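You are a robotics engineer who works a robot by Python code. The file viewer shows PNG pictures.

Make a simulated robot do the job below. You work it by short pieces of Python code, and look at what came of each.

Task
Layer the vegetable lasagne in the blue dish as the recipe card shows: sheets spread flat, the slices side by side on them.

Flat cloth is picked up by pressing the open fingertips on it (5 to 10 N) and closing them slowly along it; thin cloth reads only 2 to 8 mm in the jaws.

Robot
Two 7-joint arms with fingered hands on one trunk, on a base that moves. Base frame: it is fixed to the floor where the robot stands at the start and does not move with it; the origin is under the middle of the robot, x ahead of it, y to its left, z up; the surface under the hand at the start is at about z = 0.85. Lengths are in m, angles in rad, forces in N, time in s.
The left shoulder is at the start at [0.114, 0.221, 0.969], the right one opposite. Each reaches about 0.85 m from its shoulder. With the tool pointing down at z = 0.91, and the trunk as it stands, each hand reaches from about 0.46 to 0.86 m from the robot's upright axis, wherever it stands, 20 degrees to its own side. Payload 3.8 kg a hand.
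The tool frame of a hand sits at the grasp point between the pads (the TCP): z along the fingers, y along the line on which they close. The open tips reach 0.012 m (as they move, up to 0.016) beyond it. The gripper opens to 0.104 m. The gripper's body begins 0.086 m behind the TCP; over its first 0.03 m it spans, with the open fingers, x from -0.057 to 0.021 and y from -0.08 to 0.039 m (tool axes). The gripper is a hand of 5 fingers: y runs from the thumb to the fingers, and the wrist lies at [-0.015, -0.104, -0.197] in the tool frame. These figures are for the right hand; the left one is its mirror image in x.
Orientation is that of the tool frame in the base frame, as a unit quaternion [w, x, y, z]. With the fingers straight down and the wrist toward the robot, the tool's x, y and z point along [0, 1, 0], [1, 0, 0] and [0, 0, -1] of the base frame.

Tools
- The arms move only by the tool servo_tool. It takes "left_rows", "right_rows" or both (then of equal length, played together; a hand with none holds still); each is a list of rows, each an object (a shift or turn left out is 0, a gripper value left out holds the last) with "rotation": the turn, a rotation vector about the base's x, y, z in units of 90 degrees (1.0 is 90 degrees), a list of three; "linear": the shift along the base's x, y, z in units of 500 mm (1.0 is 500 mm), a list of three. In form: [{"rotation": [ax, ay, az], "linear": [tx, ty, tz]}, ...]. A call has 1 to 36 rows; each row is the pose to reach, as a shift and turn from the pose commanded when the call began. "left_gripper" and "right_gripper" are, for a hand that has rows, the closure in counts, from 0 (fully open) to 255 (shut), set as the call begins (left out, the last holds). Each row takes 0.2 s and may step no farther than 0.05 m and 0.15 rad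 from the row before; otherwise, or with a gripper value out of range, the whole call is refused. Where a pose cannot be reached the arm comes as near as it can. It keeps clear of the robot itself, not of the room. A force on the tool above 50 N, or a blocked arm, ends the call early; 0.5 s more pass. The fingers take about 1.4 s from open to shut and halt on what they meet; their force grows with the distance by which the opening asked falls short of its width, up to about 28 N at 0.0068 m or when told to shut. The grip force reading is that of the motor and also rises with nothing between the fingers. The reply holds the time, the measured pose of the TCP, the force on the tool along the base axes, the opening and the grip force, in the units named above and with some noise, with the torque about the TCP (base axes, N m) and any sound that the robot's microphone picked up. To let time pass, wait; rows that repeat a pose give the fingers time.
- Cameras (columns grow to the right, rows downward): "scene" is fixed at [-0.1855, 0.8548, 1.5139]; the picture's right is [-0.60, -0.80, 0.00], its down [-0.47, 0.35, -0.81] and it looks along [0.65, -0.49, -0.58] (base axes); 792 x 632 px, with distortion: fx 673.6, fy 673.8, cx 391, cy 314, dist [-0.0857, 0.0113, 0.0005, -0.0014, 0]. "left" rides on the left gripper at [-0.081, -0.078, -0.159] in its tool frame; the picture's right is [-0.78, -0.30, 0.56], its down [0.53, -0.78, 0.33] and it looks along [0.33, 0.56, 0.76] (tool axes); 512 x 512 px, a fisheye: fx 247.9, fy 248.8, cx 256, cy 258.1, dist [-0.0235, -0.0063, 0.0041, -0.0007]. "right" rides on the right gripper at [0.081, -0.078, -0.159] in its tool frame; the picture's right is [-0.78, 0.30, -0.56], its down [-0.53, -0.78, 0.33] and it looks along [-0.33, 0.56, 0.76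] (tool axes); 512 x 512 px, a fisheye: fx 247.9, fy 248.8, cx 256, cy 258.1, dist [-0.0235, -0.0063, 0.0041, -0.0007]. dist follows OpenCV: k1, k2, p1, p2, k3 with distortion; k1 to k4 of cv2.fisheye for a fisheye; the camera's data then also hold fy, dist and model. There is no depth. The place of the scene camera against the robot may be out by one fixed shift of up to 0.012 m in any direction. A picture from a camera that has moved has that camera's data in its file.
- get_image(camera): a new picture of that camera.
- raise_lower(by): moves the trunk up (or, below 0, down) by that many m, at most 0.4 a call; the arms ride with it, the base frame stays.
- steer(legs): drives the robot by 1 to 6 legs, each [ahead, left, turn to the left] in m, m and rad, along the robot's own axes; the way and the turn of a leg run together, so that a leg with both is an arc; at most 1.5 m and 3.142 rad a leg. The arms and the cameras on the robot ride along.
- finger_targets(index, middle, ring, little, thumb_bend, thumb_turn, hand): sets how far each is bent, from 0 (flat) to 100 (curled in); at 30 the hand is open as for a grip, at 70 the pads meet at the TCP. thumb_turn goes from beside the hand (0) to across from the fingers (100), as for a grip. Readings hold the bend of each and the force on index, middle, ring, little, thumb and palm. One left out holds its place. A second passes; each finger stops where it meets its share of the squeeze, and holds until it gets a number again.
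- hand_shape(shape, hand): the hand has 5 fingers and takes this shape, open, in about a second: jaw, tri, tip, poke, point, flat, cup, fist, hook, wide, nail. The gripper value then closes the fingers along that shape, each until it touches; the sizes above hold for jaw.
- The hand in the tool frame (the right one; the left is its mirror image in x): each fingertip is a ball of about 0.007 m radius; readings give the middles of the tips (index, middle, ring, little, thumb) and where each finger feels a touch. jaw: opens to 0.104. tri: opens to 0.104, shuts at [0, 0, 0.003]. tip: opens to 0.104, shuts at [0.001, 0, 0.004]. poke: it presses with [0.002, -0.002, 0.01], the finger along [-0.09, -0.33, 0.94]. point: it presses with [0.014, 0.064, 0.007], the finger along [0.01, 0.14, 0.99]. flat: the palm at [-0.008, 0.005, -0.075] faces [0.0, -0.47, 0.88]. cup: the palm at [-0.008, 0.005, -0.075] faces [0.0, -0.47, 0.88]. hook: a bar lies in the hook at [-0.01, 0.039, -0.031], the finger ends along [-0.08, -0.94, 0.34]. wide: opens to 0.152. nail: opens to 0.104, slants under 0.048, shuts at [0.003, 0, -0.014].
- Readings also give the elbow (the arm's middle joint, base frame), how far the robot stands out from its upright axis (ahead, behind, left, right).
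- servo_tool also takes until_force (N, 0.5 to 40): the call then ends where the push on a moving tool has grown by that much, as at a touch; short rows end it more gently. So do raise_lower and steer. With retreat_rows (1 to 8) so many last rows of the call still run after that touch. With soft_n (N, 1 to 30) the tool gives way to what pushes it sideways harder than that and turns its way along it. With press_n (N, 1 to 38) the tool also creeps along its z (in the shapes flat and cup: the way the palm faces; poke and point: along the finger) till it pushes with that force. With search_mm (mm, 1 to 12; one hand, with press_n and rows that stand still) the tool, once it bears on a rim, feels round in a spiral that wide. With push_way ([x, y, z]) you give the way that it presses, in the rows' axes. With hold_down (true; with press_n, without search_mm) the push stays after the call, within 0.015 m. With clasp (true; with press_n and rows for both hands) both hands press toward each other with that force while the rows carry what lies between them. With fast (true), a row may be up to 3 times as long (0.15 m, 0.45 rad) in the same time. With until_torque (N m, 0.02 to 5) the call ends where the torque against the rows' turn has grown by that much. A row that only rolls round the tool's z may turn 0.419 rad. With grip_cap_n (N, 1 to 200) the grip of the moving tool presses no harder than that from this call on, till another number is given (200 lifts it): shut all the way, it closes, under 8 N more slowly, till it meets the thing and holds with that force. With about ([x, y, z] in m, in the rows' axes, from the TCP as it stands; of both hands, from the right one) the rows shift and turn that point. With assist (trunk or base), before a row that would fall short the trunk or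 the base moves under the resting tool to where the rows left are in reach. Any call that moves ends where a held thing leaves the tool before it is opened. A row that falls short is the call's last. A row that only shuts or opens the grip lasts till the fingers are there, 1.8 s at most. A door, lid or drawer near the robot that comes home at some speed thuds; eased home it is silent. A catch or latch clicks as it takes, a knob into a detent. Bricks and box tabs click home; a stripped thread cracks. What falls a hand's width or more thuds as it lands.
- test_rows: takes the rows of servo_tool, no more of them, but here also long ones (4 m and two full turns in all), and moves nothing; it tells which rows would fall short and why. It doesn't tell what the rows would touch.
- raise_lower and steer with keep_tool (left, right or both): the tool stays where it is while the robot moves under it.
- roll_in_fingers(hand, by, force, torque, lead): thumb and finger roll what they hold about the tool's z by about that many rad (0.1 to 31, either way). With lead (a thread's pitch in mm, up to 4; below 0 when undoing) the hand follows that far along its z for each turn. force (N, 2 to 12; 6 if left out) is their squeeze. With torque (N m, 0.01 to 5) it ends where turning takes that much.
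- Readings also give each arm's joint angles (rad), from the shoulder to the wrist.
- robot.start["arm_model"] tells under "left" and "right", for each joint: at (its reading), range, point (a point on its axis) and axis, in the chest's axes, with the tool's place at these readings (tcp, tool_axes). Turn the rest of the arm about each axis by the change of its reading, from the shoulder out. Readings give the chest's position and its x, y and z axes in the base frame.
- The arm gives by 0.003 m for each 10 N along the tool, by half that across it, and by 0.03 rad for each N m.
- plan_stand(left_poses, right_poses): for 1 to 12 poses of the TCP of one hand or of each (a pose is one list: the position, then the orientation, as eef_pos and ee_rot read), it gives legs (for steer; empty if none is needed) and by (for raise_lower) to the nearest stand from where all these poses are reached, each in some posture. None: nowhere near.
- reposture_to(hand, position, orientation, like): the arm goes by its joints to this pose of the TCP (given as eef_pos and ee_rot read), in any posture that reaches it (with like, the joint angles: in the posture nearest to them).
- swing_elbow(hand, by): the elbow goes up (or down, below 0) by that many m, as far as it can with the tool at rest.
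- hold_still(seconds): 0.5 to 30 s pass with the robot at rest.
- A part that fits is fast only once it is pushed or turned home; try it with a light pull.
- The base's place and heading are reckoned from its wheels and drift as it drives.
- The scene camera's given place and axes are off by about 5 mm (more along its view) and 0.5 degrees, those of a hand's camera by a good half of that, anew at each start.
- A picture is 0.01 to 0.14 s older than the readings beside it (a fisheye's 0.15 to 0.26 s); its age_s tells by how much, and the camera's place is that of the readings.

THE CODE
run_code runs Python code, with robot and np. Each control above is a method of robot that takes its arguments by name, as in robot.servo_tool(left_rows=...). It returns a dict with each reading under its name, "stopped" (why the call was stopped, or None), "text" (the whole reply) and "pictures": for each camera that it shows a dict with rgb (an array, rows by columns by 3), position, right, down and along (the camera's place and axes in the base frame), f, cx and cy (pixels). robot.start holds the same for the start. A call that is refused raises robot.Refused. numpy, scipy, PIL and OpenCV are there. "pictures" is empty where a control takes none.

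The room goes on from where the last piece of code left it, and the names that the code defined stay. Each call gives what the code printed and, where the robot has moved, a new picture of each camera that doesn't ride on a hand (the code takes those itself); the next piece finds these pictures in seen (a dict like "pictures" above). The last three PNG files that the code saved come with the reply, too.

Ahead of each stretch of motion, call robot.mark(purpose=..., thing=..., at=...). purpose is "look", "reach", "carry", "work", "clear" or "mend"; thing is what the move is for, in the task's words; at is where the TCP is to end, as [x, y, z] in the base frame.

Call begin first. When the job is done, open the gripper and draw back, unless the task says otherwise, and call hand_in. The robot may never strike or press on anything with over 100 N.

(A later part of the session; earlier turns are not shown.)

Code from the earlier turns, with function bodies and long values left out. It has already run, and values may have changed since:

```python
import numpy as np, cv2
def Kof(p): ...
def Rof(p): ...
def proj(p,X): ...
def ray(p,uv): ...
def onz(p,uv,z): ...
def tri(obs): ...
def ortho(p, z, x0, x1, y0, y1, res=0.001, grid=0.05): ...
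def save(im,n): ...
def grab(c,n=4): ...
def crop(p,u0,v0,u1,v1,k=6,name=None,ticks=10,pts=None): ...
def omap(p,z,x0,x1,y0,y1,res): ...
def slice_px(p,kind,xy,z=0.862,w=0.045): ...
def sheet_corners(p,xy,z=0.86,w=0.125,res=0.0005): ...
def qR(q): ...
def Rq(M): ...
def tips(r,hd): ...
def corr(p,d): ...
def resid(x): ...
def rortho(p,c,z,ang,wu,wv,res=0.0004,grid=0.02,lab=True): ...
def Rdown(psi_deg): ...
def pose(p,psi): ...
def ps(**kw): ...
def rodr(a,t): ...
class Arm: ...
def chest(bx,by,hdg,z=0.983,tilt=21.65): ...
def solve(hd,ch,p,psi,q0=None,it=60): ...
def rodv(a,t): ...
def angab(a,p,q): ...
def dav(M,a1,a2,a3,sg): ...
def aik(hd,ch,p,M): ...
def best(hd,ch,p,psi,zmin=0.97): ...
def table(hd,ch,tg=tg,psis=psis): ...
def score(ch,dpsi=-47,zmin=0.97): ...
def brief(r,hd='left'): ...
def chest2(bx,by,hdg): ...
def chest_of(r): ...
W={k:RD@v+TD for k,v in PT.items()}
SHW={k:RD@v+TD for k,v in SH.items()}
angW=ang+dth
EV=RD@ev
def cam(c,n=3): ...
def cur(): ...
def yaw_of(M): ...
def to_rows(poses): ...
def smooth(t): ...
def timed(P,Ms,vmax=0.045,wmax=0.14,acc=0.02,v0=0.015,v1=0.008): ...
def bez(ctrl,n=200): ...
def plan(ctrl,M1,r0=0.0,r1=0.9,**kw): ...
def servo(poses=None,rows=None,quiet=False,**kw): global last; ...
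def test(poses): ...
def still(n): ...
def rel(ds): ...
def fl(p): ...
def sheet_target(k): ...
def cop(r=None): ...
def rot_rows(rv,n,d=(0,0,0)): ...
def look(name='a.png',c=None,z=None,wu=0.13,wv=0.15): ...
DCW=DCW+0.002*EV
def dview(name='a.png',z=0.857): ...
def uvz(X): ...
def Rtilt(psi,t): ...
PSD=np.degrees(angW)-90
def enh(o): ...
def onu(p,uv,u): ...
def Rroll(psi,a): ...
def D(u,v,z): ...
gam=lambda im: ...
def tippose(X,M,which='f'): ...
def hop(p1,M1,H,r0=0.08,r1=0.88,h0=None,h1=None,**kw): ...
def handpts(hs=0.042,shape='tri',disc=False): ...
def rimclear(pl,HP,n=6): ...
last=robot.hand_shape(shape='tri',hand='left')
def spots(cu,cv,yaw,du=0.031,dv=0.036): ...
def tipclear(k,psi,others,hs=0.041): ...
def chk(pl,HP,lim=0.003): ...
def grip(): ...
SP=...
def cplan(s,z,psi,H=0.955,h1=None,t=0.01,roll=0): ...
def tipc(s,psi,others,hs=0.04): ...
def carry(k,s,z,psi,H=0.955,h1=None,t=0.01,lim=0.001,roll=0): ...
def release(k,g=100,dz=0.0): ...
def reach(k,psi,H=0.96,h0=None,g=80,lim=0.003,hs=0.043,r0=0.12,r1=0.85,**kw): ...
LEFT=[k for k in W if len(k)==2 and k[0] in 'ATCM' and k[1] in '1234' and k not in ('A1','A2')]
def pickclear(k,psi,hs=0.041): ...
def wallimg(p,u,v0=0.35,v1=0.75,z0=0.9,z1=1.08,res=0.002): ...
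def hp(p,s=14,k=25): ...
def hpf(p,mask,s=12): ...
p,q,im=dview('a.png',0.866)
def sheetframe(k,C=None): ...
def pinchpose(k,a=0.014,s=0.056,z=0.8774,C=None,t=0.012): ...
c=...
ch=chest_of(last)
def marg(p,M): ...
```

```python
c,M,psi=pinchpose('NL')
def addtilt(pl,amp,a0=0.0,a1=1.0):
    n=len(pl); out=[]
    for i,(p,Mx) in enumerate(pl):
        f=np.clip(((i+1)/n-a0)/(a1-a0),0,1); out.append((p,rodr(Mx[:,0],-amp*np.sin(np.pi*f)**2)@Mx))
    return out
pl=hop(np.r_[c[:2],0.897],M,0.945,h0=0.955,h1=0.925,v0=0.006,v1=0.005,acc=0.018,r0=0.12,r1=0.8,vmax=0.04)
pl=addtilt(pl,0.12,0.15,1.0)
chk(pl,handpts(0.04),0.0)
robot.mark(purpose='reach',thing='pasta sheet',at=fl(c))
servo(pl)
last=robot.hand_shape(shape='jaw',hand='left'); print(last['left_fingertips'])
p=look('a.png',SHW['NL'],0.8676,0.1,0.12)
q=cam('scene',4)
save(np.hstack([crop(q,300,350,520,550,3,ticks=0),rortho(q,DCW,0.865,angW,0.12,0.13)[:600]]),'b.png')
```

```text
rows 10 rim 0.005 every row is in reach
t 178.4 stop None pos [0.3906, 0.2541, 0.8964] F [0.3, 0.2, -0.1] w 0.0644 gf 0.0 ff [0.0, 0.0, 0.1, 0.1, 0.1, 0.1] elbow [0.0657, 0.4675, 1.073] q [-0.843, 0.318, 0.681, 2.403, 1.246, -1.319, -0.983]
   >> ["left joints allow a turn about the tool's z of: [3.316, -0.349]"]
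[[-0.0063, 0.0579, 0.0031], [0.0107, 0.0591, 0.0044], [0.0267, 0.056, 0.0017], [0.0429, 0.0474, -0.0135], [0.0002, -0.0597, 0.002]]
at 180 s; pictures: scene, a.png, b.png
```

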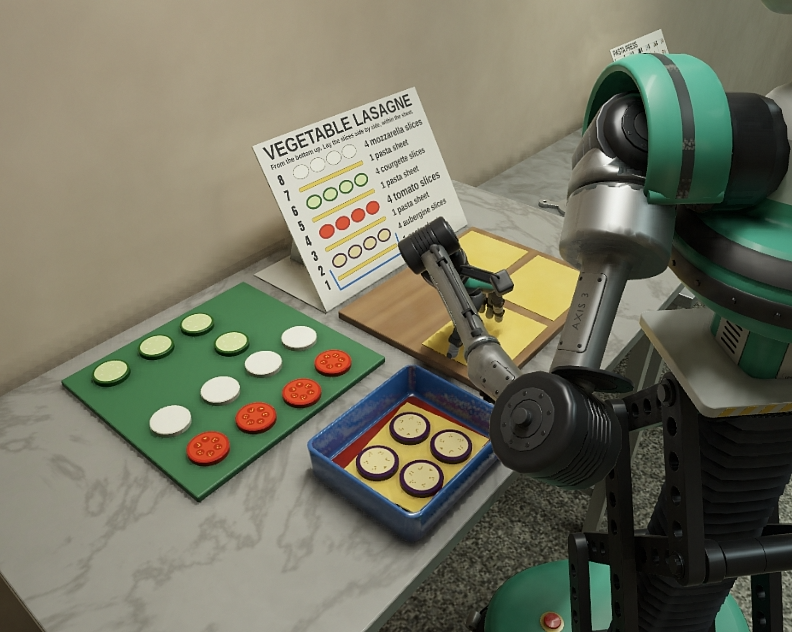

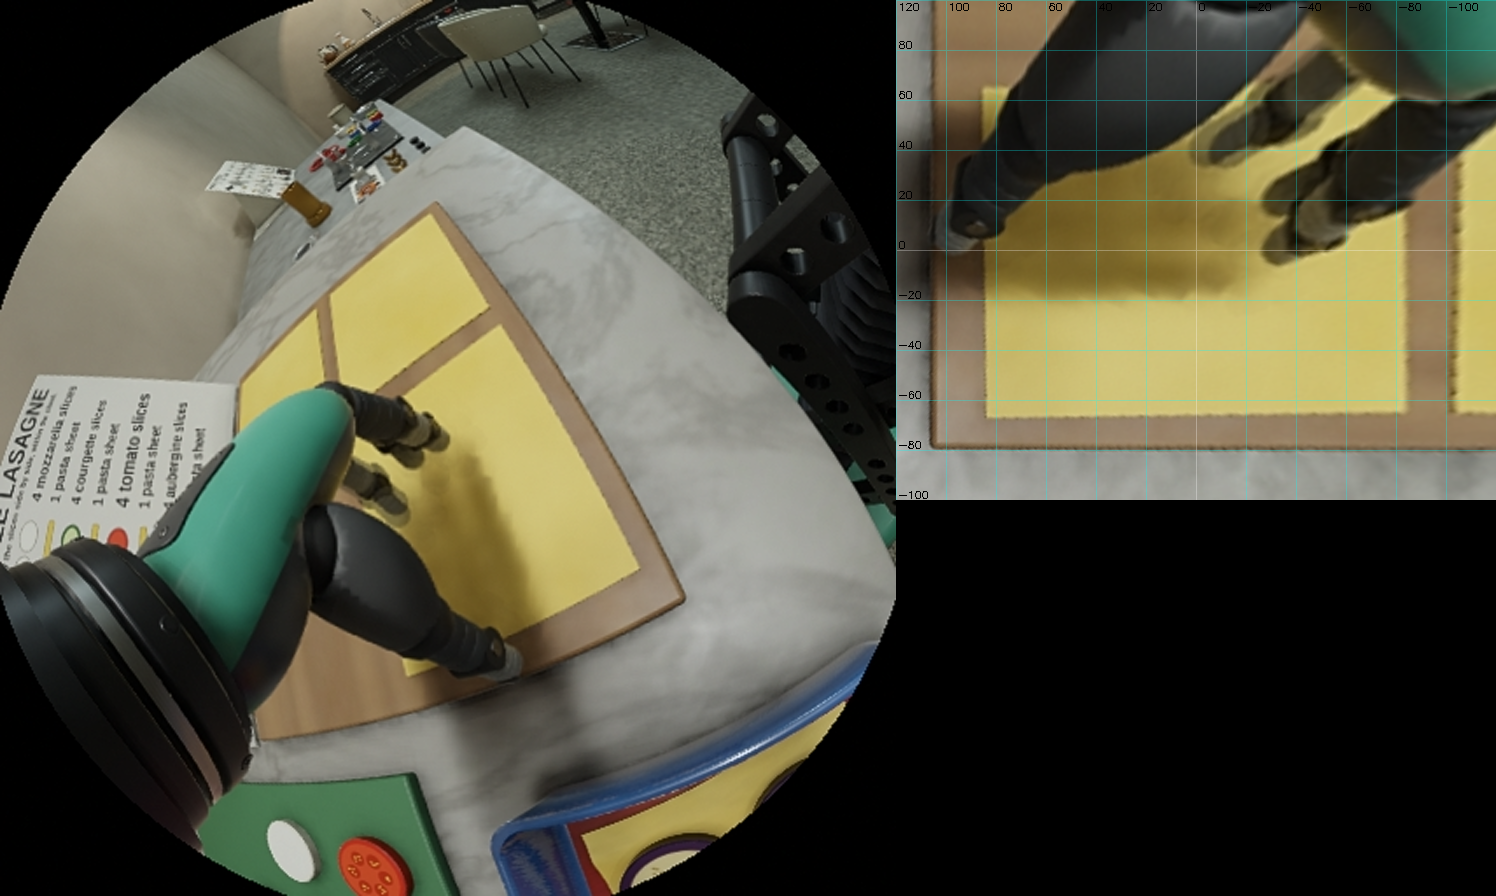

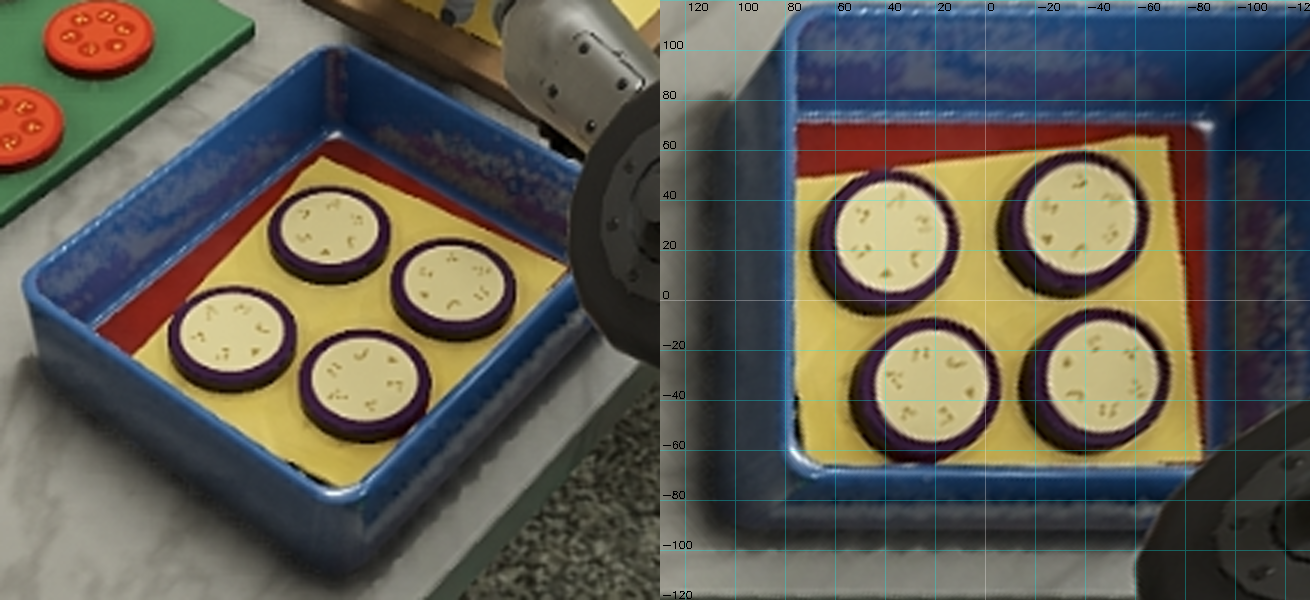

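```python
from scipy.interpolate import PchipInterpolator, CubicSpline
def wpath(wps,start=None,**kw):
    """wps rows: u,v,z,tilt,psi ; first row is replaced by the present pose unless start is given"""
    p0,M0=cur() if start is None else start
    psi0=np.degrees(np.arctan2(M0[1,1],M0[0,1])); t0=np.arcsin(M0[2,1])
    A=np.array([list(uvz(p0)[0])+[t0,psi0]]+[list(w) for w in wps],float)
    s=np.r_[0,np.cumsum(np.linalg.norm(np.diff(A[:,:3],axis=0),axis=1)+0.03*np.abs(np.diff(A[:,3]))+1e-4)]
    B=PchipInterpolator(s,A)(np.linspace(0,s[-1],300))
    return timed([D(*b[:3]) for b in B],[Rtilt(b[4],b[3]) for b in B],**kw)
c,M,psi=pinchpose('NL')
def laywps(k,zs,psi1,u1=-0.002,v1=0.019):
    dz=zs-0.866
    pre={'NL':[(0.063,-0.229,0.90,0.08,PSD),(0.055,-0.215,0.95,0.35,PSD),(0.032,-0.182,0.985,0.52,psi1)]}[k]
    return pre+[(u1+0.008,-0.138,0.992,0.54,psi1),(u1,-0.092,0.985,0.48,psi1),(u1,-0.05,0.966,0.36,psi1),(u1,-0.014,0.935+dz*0.6,0.18,psi1),(u1,v1-0.009,0.908+dz,-0.03,psi1),(u1,v1,0.895+dz,-0.2,psi1)]
pl2=wpath(laywps('NL',0.866,PSD),start=(c,M),vmax=0.03,wmax=0.12,acc=0.008,v0=0.005,v1=0.006)
print(len(pl2)); print(robot.test_rows(left_rows=to_rows([(c,M)]+pl2))['text'])
robot.mark(purpose='reach',thing='pasta sheet',at=fl(c))
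servo(plan([c+[0,0,0.012],c+[0,0,0.002]],M,vmax=0.006,v0=0.004,v1=0.003),left_gripper=153,grip_cap_n=12)
servo(rows=still(4),press_n=7,push_way=[0,0,-1]); cop()
p=look('a.png',SHW['NL'],0.8676,0.1,0.12)
```

```text
19
every row is in reach
left fingertips at the last pose, as now bent (base frame): [[0.277, 0.429, 0.881], [0.294, 0.433, 0.88], [0.31, 0.436, 0.884], [0.326, 0.437, 0.903], [0.258, 0.543, 0.905]]
t 183.2 stop None pos [0.3885, 0.2567, 0.8789] F [0.7, 0.5, 0.1] w 0.0481 gf 2.0 ff [0.0, 0.0, 0.0, 0.1, 0.0, 0.0] elbow [0.0668, 0.4649, 1.0723] q [-0.848, 0.305, 0.649, 2.37, 1.218, -1.283, -1.025]
   >> ["left joints allow a turn about the tool's z of: [3.316, -0.524]"]
t 184.2 stop None pos [0.3891, 0.2558, 0.879] F [-0.3, 0.1, 7.3] w 0.0414 gf 0.0 ff [0.0, 0.0, 0.0, 0.1, 0.1, 0.0] elbow [0.0644, 0.4679, 1.0732] q [-0.846, 0.305, 0.644, 2.368, 1.213, -1.279, -1.023]
   >> ["left joints allow a turn about the tool's z of: [3.316, -0.524]"]
   F tool [-0.2 -0.1 -7.3] T tool [ 0.08 -0.05 -0.02] cop y -0.012 x -0.007 tilt [0.003 0.006] tips [[-0.0059, 0.027, 0.0043], [0.0112, 0.0268, 0.0044], [0.0268, 0.0283, 0.0012], [0.0432, 0.0299, -0.0124], [-0.0001, -0.0283, 0.0027]] tipz [0.8679 0.8678 0.8711 0.8847 0.8691]
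at 184 s; pictures: scene, a.png
```

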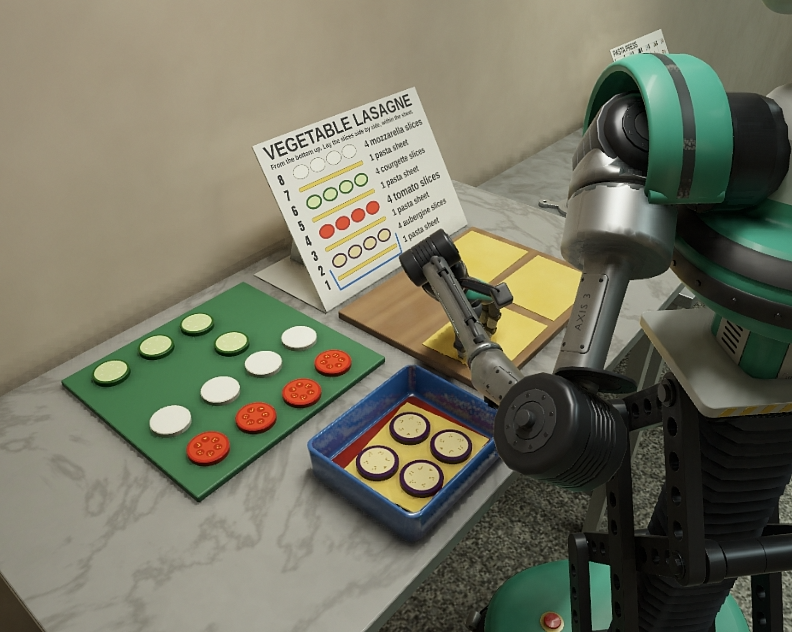

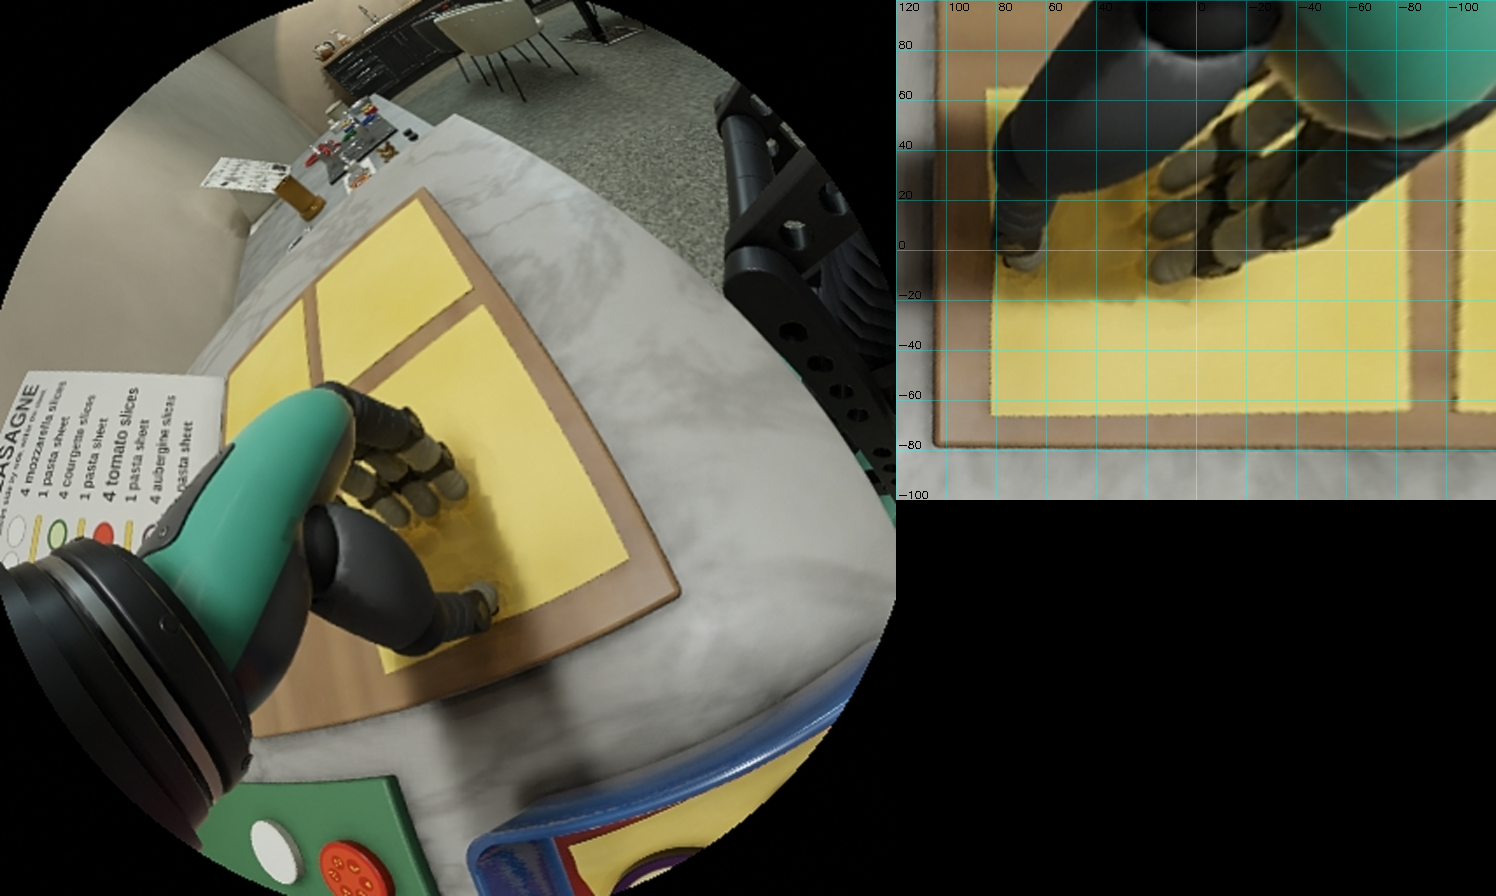

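```python
servo(rows=still(4),press_n=6,push_way=[0,0,-1],left_gripper=255,grip_cap_n=12); cop()
p=cam('left',1); q=cam('scene',1)
save(np.hstack([crop(p,170,160,400,420,3,ticks=0)[:600],np.pad(rortho(p,SHW['NL'],0.8676,angW,0.1,0.12),((0,100),(0,0),(0,0)))[:600],crop(q,400,280,560,400,5,ticks=0)]),'a.png')
```

```text
t 185.6 stop None pos [0.3892, 0.2554, 0.8794] F [1.2, -1.0, 5.4] w 0.0247 gf 0.0 ff [0.0, 0.0, 0.1, 0.0, 0.0, 0.0] elbow [0.0656, 0.4666, 1.0747] q [-0.846, 0.304, 0.646, 2.368, 1.216, -1.279, -1.025]
   >> ["left joints allow a turn about the tool's z of: [3.316, -0.524]"]
   F tool [ 1.   1.3 -5.4] T tool [ 0.08  0.01 -0.04] cop y -0.015 x 0.002 tilt [0.005 0.011] tips [[-0.006, 0.0201, 0.0039], [0.0115, 0.0102, 0.0055], [0.0268, 0.0085, 0.0003], [0.0432, 0.0104, -0.0119], [0.0, -0.0268, 0.0022]] tipz [0.8687 0.8671 0.8723 0.8846 0.8699]
at 186 s; pictures: scene
```

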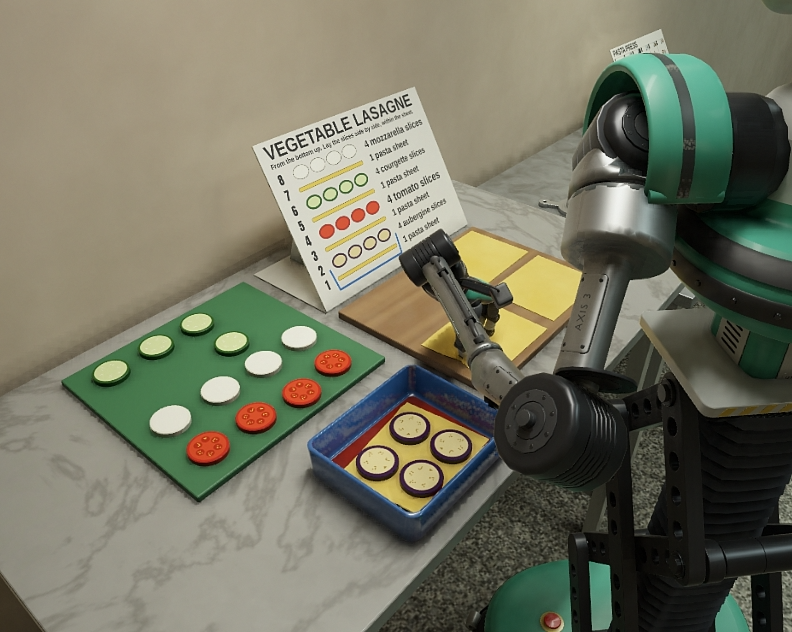

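```python
def pview(k,name='a.png'):
    p=cam('left',1); q=cam('scene',1)
    a=crop(p,170,180,400,410,3,ticks=0); b=rortho(p,SHW[k],0.8676,angW,0.1,0.12)
    b=np.pad(b,((0,a.shape[0]-b.shape[0]),(0,0),(0,0)))
    save(np.hstack([a,b]),name); return p,q
p,q=pview('NL','c.png')
```

```text
at 186 s; pictures: c.png
```

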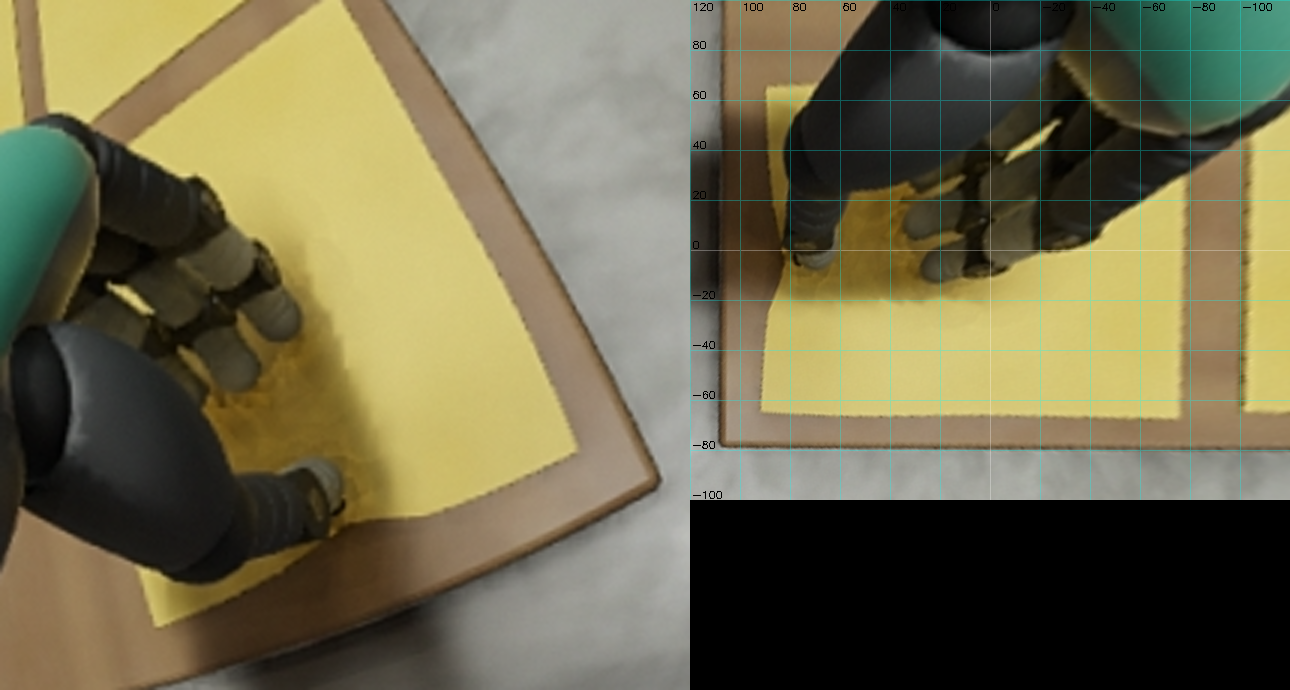

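```python
servo(rows=still(4),press_n=3.5,push_way=[0,0,-1],left_gripper=255,grip_cap_n=16); cop()
p,q=pview('NL','a.png')
```

```text
t 186.9 stop None pos [0.3887, 0.2557, 0.8788] F [-1.6, -0.2, 3.8] w 0.006 gf 16.0 ff [0.0, 0.0, 0.0, 0.0, 0.0, 0.0] elbow [0.0656, 0.4666, 1.0747] q [-0.848, 0.304, 0.644, 2.367, 1.218, -1.279, -1.028]
   >> ["left joints allow a turn about the tool's z of: [3.316, -0.524]"]
   F tool [-1.6 -0.1 -3.8] T tool [-0.02  0.04  0.04] cop y 0.005 x 0.010 tilt [0.001 0.01 ] tips [[-0.0067, 0.0076, 0.0023], [0.011, -0.0001, 0.0042], [0.028, 0.0013, 0.0002], [0.0434, 0.0039, -0.0118], [-0.0021, -0.0074, -0.0005]] tipz [0.8696 0.8676 0.8716 0.8837 0.8722]
at 187 s; pictures: scene, a.png
```

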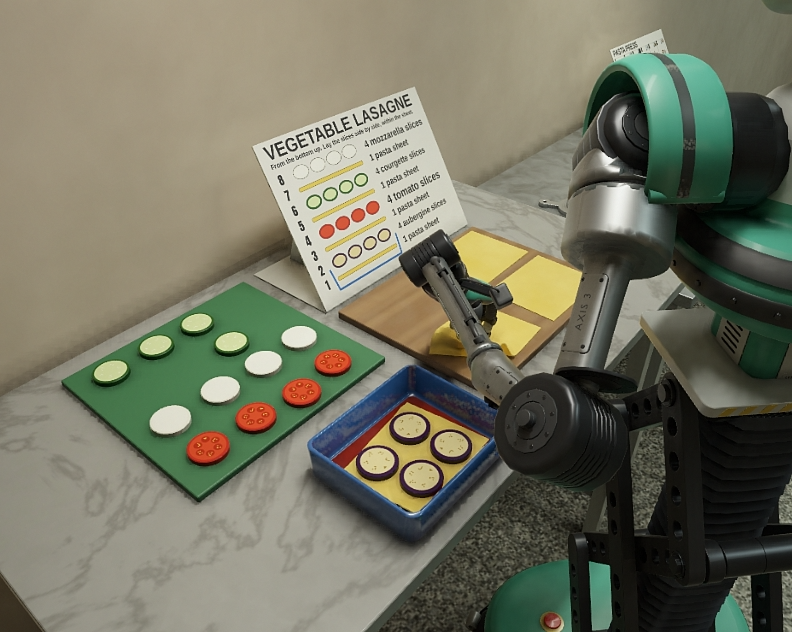

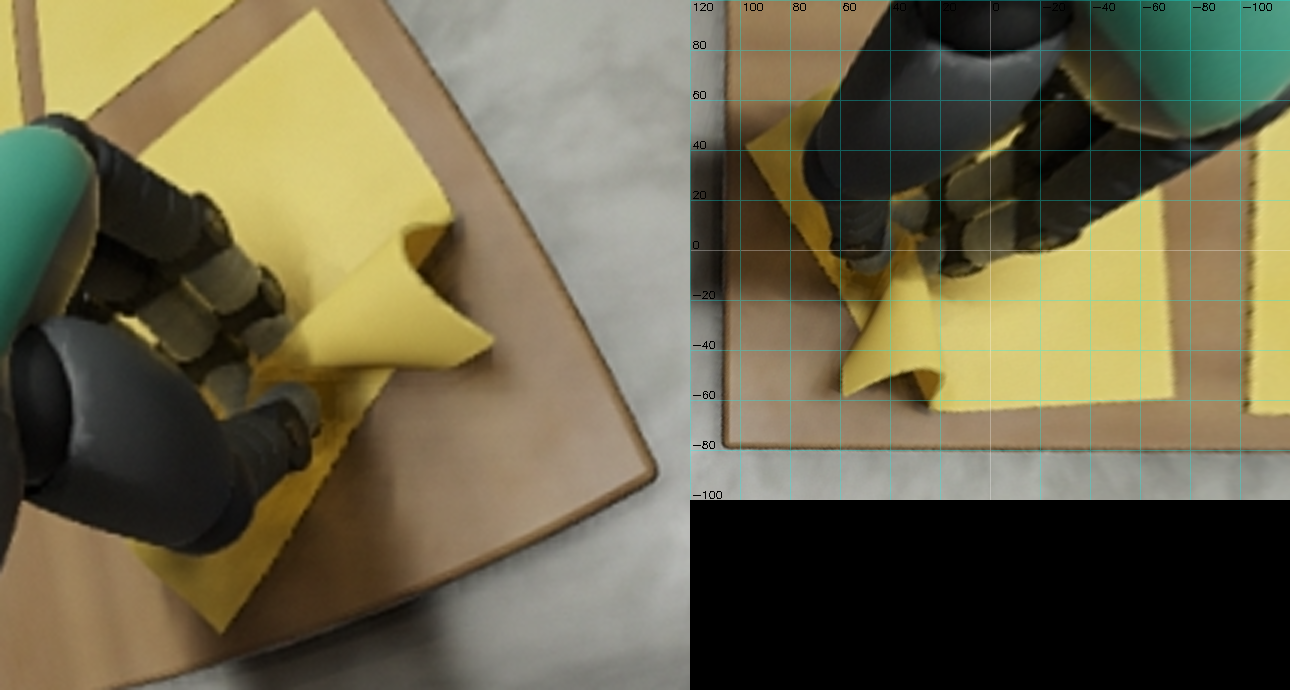

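```python
robot.mark(purpose='carry',thing='pasta sheet',at=fl(D(-0.002,0.02,0.878)))
wp=laywps('NL',0.866,PSD-1)
pl=wpath(wp[:3],vmax=0.03,wmax=0.12,acc=0.008,v0=0.005,v1=0.012)
servo(pl,grip_cap_n=9); cop()
p=cam('left',1); q=cam('scene',1)
save(np.hstack([crop(p,130,130,450,450,2,ticks=0),crop(q,340,240,554,454,3,ticks=0)[:640]]),'a.png')
```

```text
t 189.2 stop None pos [0.3504, 0.2971, 0.984] F [0.4, -0.1, 0.0] w 0.0021 gf 9.5 ff [0.1, 0.0, 0.1, 0.0, 0.0, 0.0] elbow [0.002, 0.4261, 1.083] q [-0.932, 0.035, 1.072, 2.321, 1.988, -1.517, -1.435]
   >> ["left joints allow a turn about the tool's z of: [2.269, -0.698]"]
   F tool [0.4 0.2 0.1] T tool [-0.03 -0.01 -0.02]  tilt [0.006 0.496] tips [[-0.0065, 0.0083, 0.0032], [0.0114, -0.0004, 0.0034], [0.0273, 0.0002, 0.0004], [0.0431, 0.0023, -0.0118], [-0.0022, -0.0082, 0.0016]] tipz [0.9783 0.9739 0.9769 0.9886 0.9715]
at 189 s; pictures: scene, a.png
```

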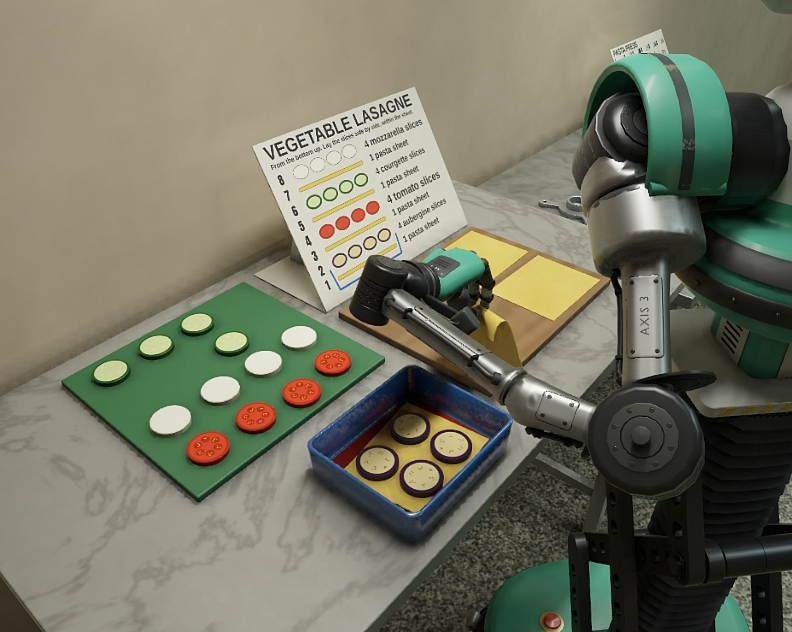

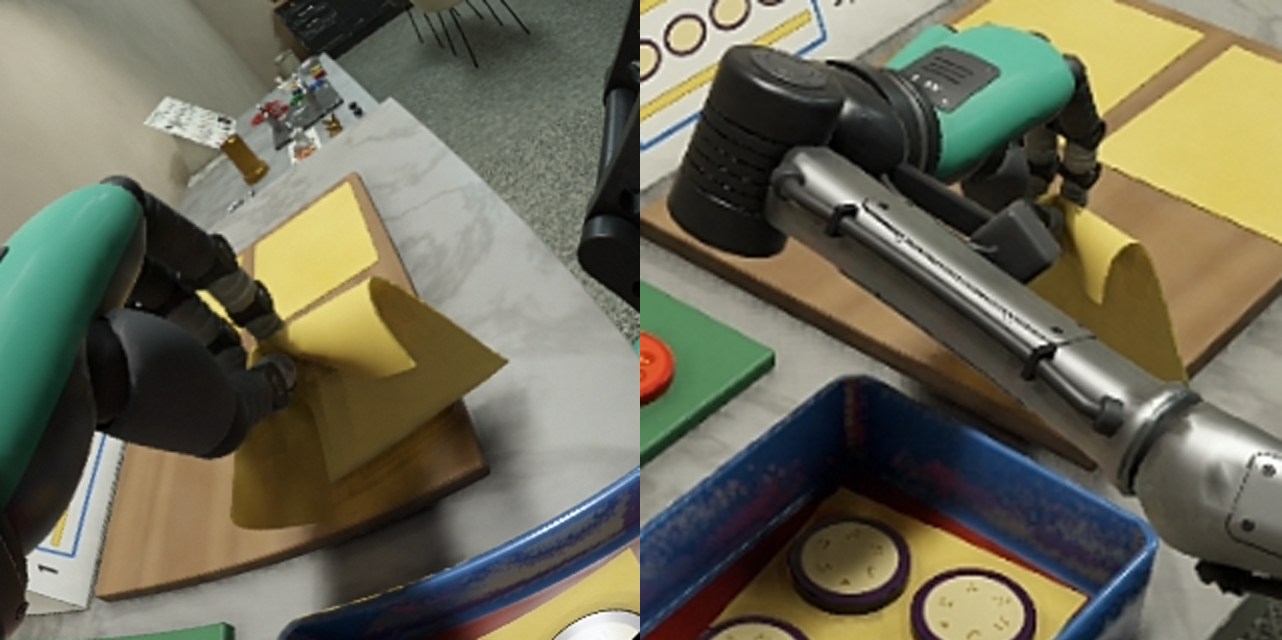

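```python
for n,h,s in [('near corner',(337.5,315),(494,341.7)),('cone top',(318,269),(505.7,321)),('tail near',(385,310),(521.5,366.7))]:
    X,r=tri([(q,s),(p,h)]); print(n,uvz(X),r)
P0=cur()[0]; r=ray(p,(295,371.5))[0]
for t in np.arange(0.17,0.27,0.015): X=p['position']+t*r; print(round(t,3),uvz(X),round(np.linalg.norm(X-P0),3))
r=ray(p,(250,391))[0]
for t in np.arange(0.19,0.28,0.015): X=p['position']+t*r; print('fold',round(t,3),uvz(X),round(np.linalg.norm(X-P0),3))
save(gam(crop(p,220,250,400,410,6,ticks=10),0.6) if 'gam' in globals() else crop(p,220,250,400,410,6),'a.png')
```

```text
near corner [[-0.0209 -0.1475  0.9706]] [0.0005 0.0005]
cone top [[-0.0251 -0.1658  0.9963]] [0.0005 0.0005]
tail near [[-0.0506 -0.174   0.9233]] [0.004 0.004]
0.17 [[ 0.0213 -0.1302  0.9586]] 0.059
0.185 [[ 0.0273 -0.1384  0.9476]] 0.057
0.2 [[ 0.0334 -0.1467  0.9366]] 0.059
0.215 [[ 0.0394 -0.1549  0.9256]] 0.065
0.23 [[ 0.0454 -0.1632  0.9147]] 0.073
0.245 [[ 0.0514 -0.1715  0.9037]] 0.083
0.26 [[ 0.0575 -0.1797  0.8927]] 0.094
fold 0.19 [[ 0.0611 -0.1298  0.9575]] 0.065
fold 0.205 [[ 0.0696 -0.1371  0.9476]] 0.068
fold 0.22 [[ 0.0781 -0.1445  0.9377]] 0.074
fold 0.235 [[ 0.0866 -0.1518  0.9278]] 0.083
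fold 0.25 [[ 0.0952 -0.1592  0.9179]] 0.093
fold 0.265 [[ 0.1037 -0.1666  0.908 ]] 0.105
fold 0.28 [[ 0.1122 -0.1739  0.8981]] 0.117
Traceback (most recent call last):
  File "code108", line 7, in <module>
    save(gam(crop(p,220,250,400,410,6,ticks=10),0.6) if 'gam' in globals() else crop(p,220,250,400,410,6),'a.png')
         ~~~^^^^^^^^^^^^^^^^^^^^^^^^^^^^^^^^^^^^^^^^
TypeError: <lambda>() takes 1 positional argument but 2 were given
at 189 s; pictures: none, as the robot has not moved
```

```python
robot.mark(purpose='mend',thing='pasta sheet',at=fl(D(0.11,-0.255,0.88)))
pl=wpath([(0.07,-0.22,1.005,0.45,PSD),(0.14,-0.29,1.008,0.35,PSD),(0.16,-0.30,0.992,0.3,PSD),(0.165,-0.27,0.966,0.22,PSD),(0.165,-0.232,0.949,0.1,PSD)],vmax=0.028,wmax=0.12,acc=0.008,v0=0.008,v1=0.008)
test(pl)
servo(pl); cop()
def hview(name='a.png',box=(340,200,554,414),c=None,z=0.8676):
    p=cam('left',1); q=cam('scene',1)
    ims=[crop(p,130,130,450,450,2,ticks=20),crop(q,*box,3,ticks=20)[:640]]
    if c is not None: ims.append(rortho(p,c,z,angW,0.128,0.13)[:640])
    save(np.hstack(ims),name); return p,q
p,q=hview(c=D(0.14,-0.28,0))
```

```text
13 every row is in reach
left fingertips at the last pose, as now bent (base frame): [[0.485, 0.267, 0.946], [0.5, 0.279, 0.944], [0.515, 0.283, 0.948], [0.531, 0.286, 0.96], [0.485, 0.284, 0.947]]
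t 192.4 stop None pos [0.4883, 0.2782, 0.9477] F [-0.1, -0.1, -0.3] w 0.0023 gf 9.5 ff [0.0, 0.0, 0.1, 0.0, 0.0, 0.0] elbow [0.1654, 0.5101, 1.0957] q [-0.719, 0.661, 0.81, 2.142, 1.567, -1.306, -0.963]
   >> ["left joints allow a turn about the tool's z of: [2.793, -1.047]"]
   F tool [-0.1  0.   0.3] T tool [-0.04 -0.    0.03]  tilt [-0.004  0.104] tips [[-0.0053, 0.0077, 0.0031], [0.0114, -0.0004, 0.0034], [0.0273, 0.0002, 0.0004], [0.0431, 0.0023, -0.0118], [-0.0014, -0.0077, 0.0019]] tipz [0.9384 0.9372 0.9402 0.9525 0.938 ]
at 192 s; pictures: scene, a.png
```

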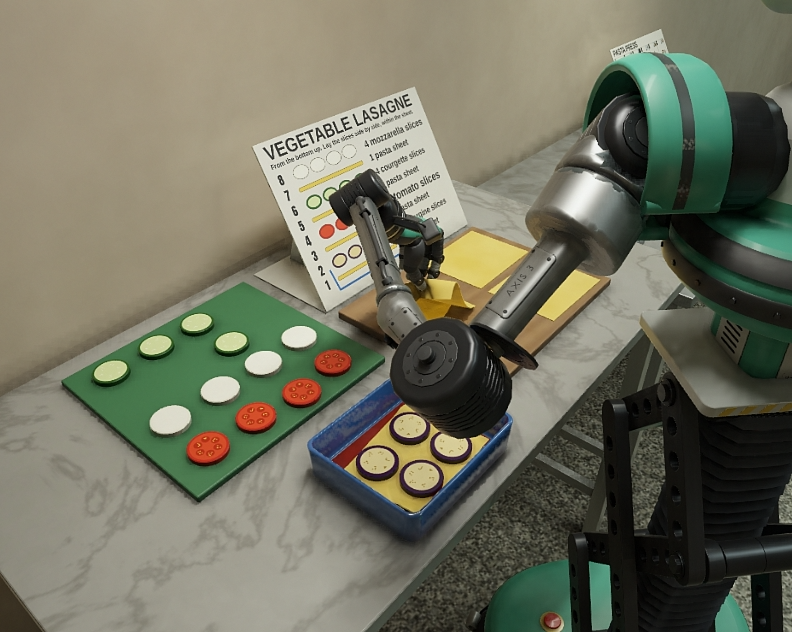

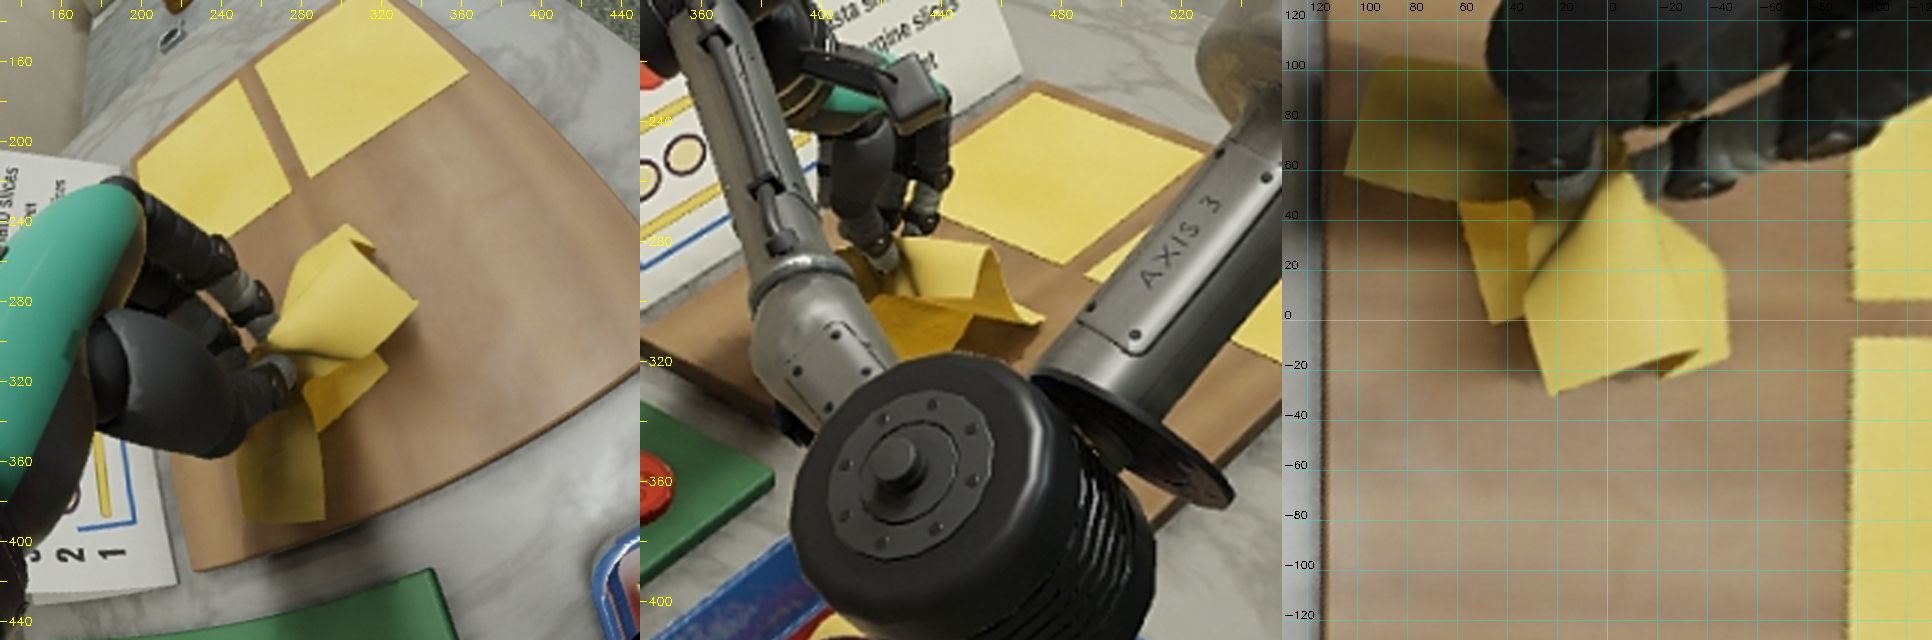

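```python
p=cam('left',4); q=cam('scene',4)
g=lambda im:(255*(im/255.)**0.7).astype(np.uint8)
save(np.hstack([g(crop(p,230,230,360,400,5,ticks=10)),np.pad(g(crop(q,385,255,490,340,10,ticks=10)),((0,0),(0,0),(0,0)))]),'a.png')
for n,h,s in [('near corner',(338,281),(451.5,298)),('cone top',(304,247),(457,281.5)),('bulge',(316,253),(474,306)),('tail corner',(323,314),(437,318))]:
    X,r=tri([(q,s),(p,h)]); print(n,uvz(X),r)
print(uvz(onz(p,np.array([(323,314),(291,345),(291,389),(255,389)],float),0.8676)))
```

```text
near corner [[ 0.0993 -0.2165  0.9524]] [0.0015 0.0015]
cone top [[ 0.1088 -0.2456  0.9641]] [0.0002 0.0002]
bulge [[ 0.1106 -0.2941  0.889 ]] [0.0056 0.0056]
tail corner [[ 0.13   -0.2237  0.8974]] [0.002 0.002]
[[ 0.1386 -0.2345  0.8676]
 [ 0.1832 -0.2205  0.8676]
 [ 0.1986 -0.1758  0.8676]
 [ 0.2409 -0.19    0.8676]]
at 193 s; pictures: a.png
```

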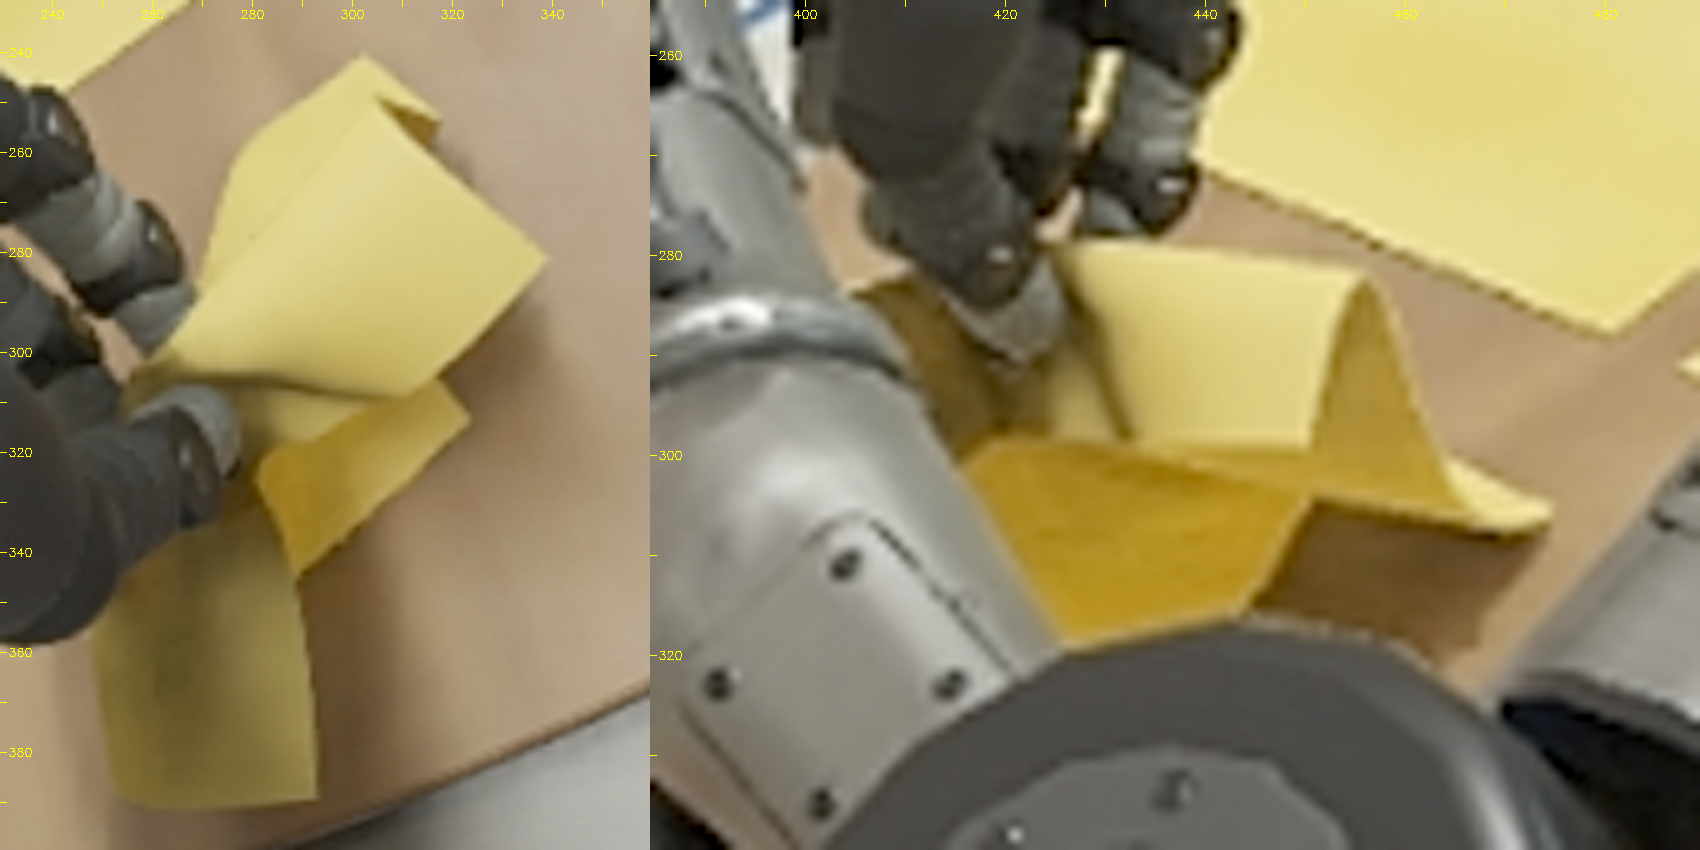

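```python
pl=wpath([(0.175,-0.245,0.985,0.15,PSD),(0.195,-0.28,1.015,0.2,PSD),(0.21,-0.31,1.022,0.2,PSD)],vmax=0.028,wmax=0.12,acc=0.008,v0=0.008,v1=0.008)
servo(pl)
p=cam('left',2); q=cam('scene',2)
save(np.hstack([g(crop(p,220,220,380,400,5,ticks=10)),g(crop(q,390,200,500,300,9,ticks=10))]),'a.png')
```

```text
t 194.8 stop None pos [0.5528, 0.21, 1.0221] F [0.1, -0.3, -0.6] w 0.0023 gf 9.0 ff [0.1, 0.0, 0.0, 0.0, 0.0, 0.1] elbow [0.2589, 0.5122, 1.1121] q [-0.471, 0.935, 0.67, 2.051, 1.663, -1.229, -0.759]
   >> ["left joints allow a turn about the tool's z of: [2.793, -3.142]"]
at 195 s; pictures: scene, a.png
```

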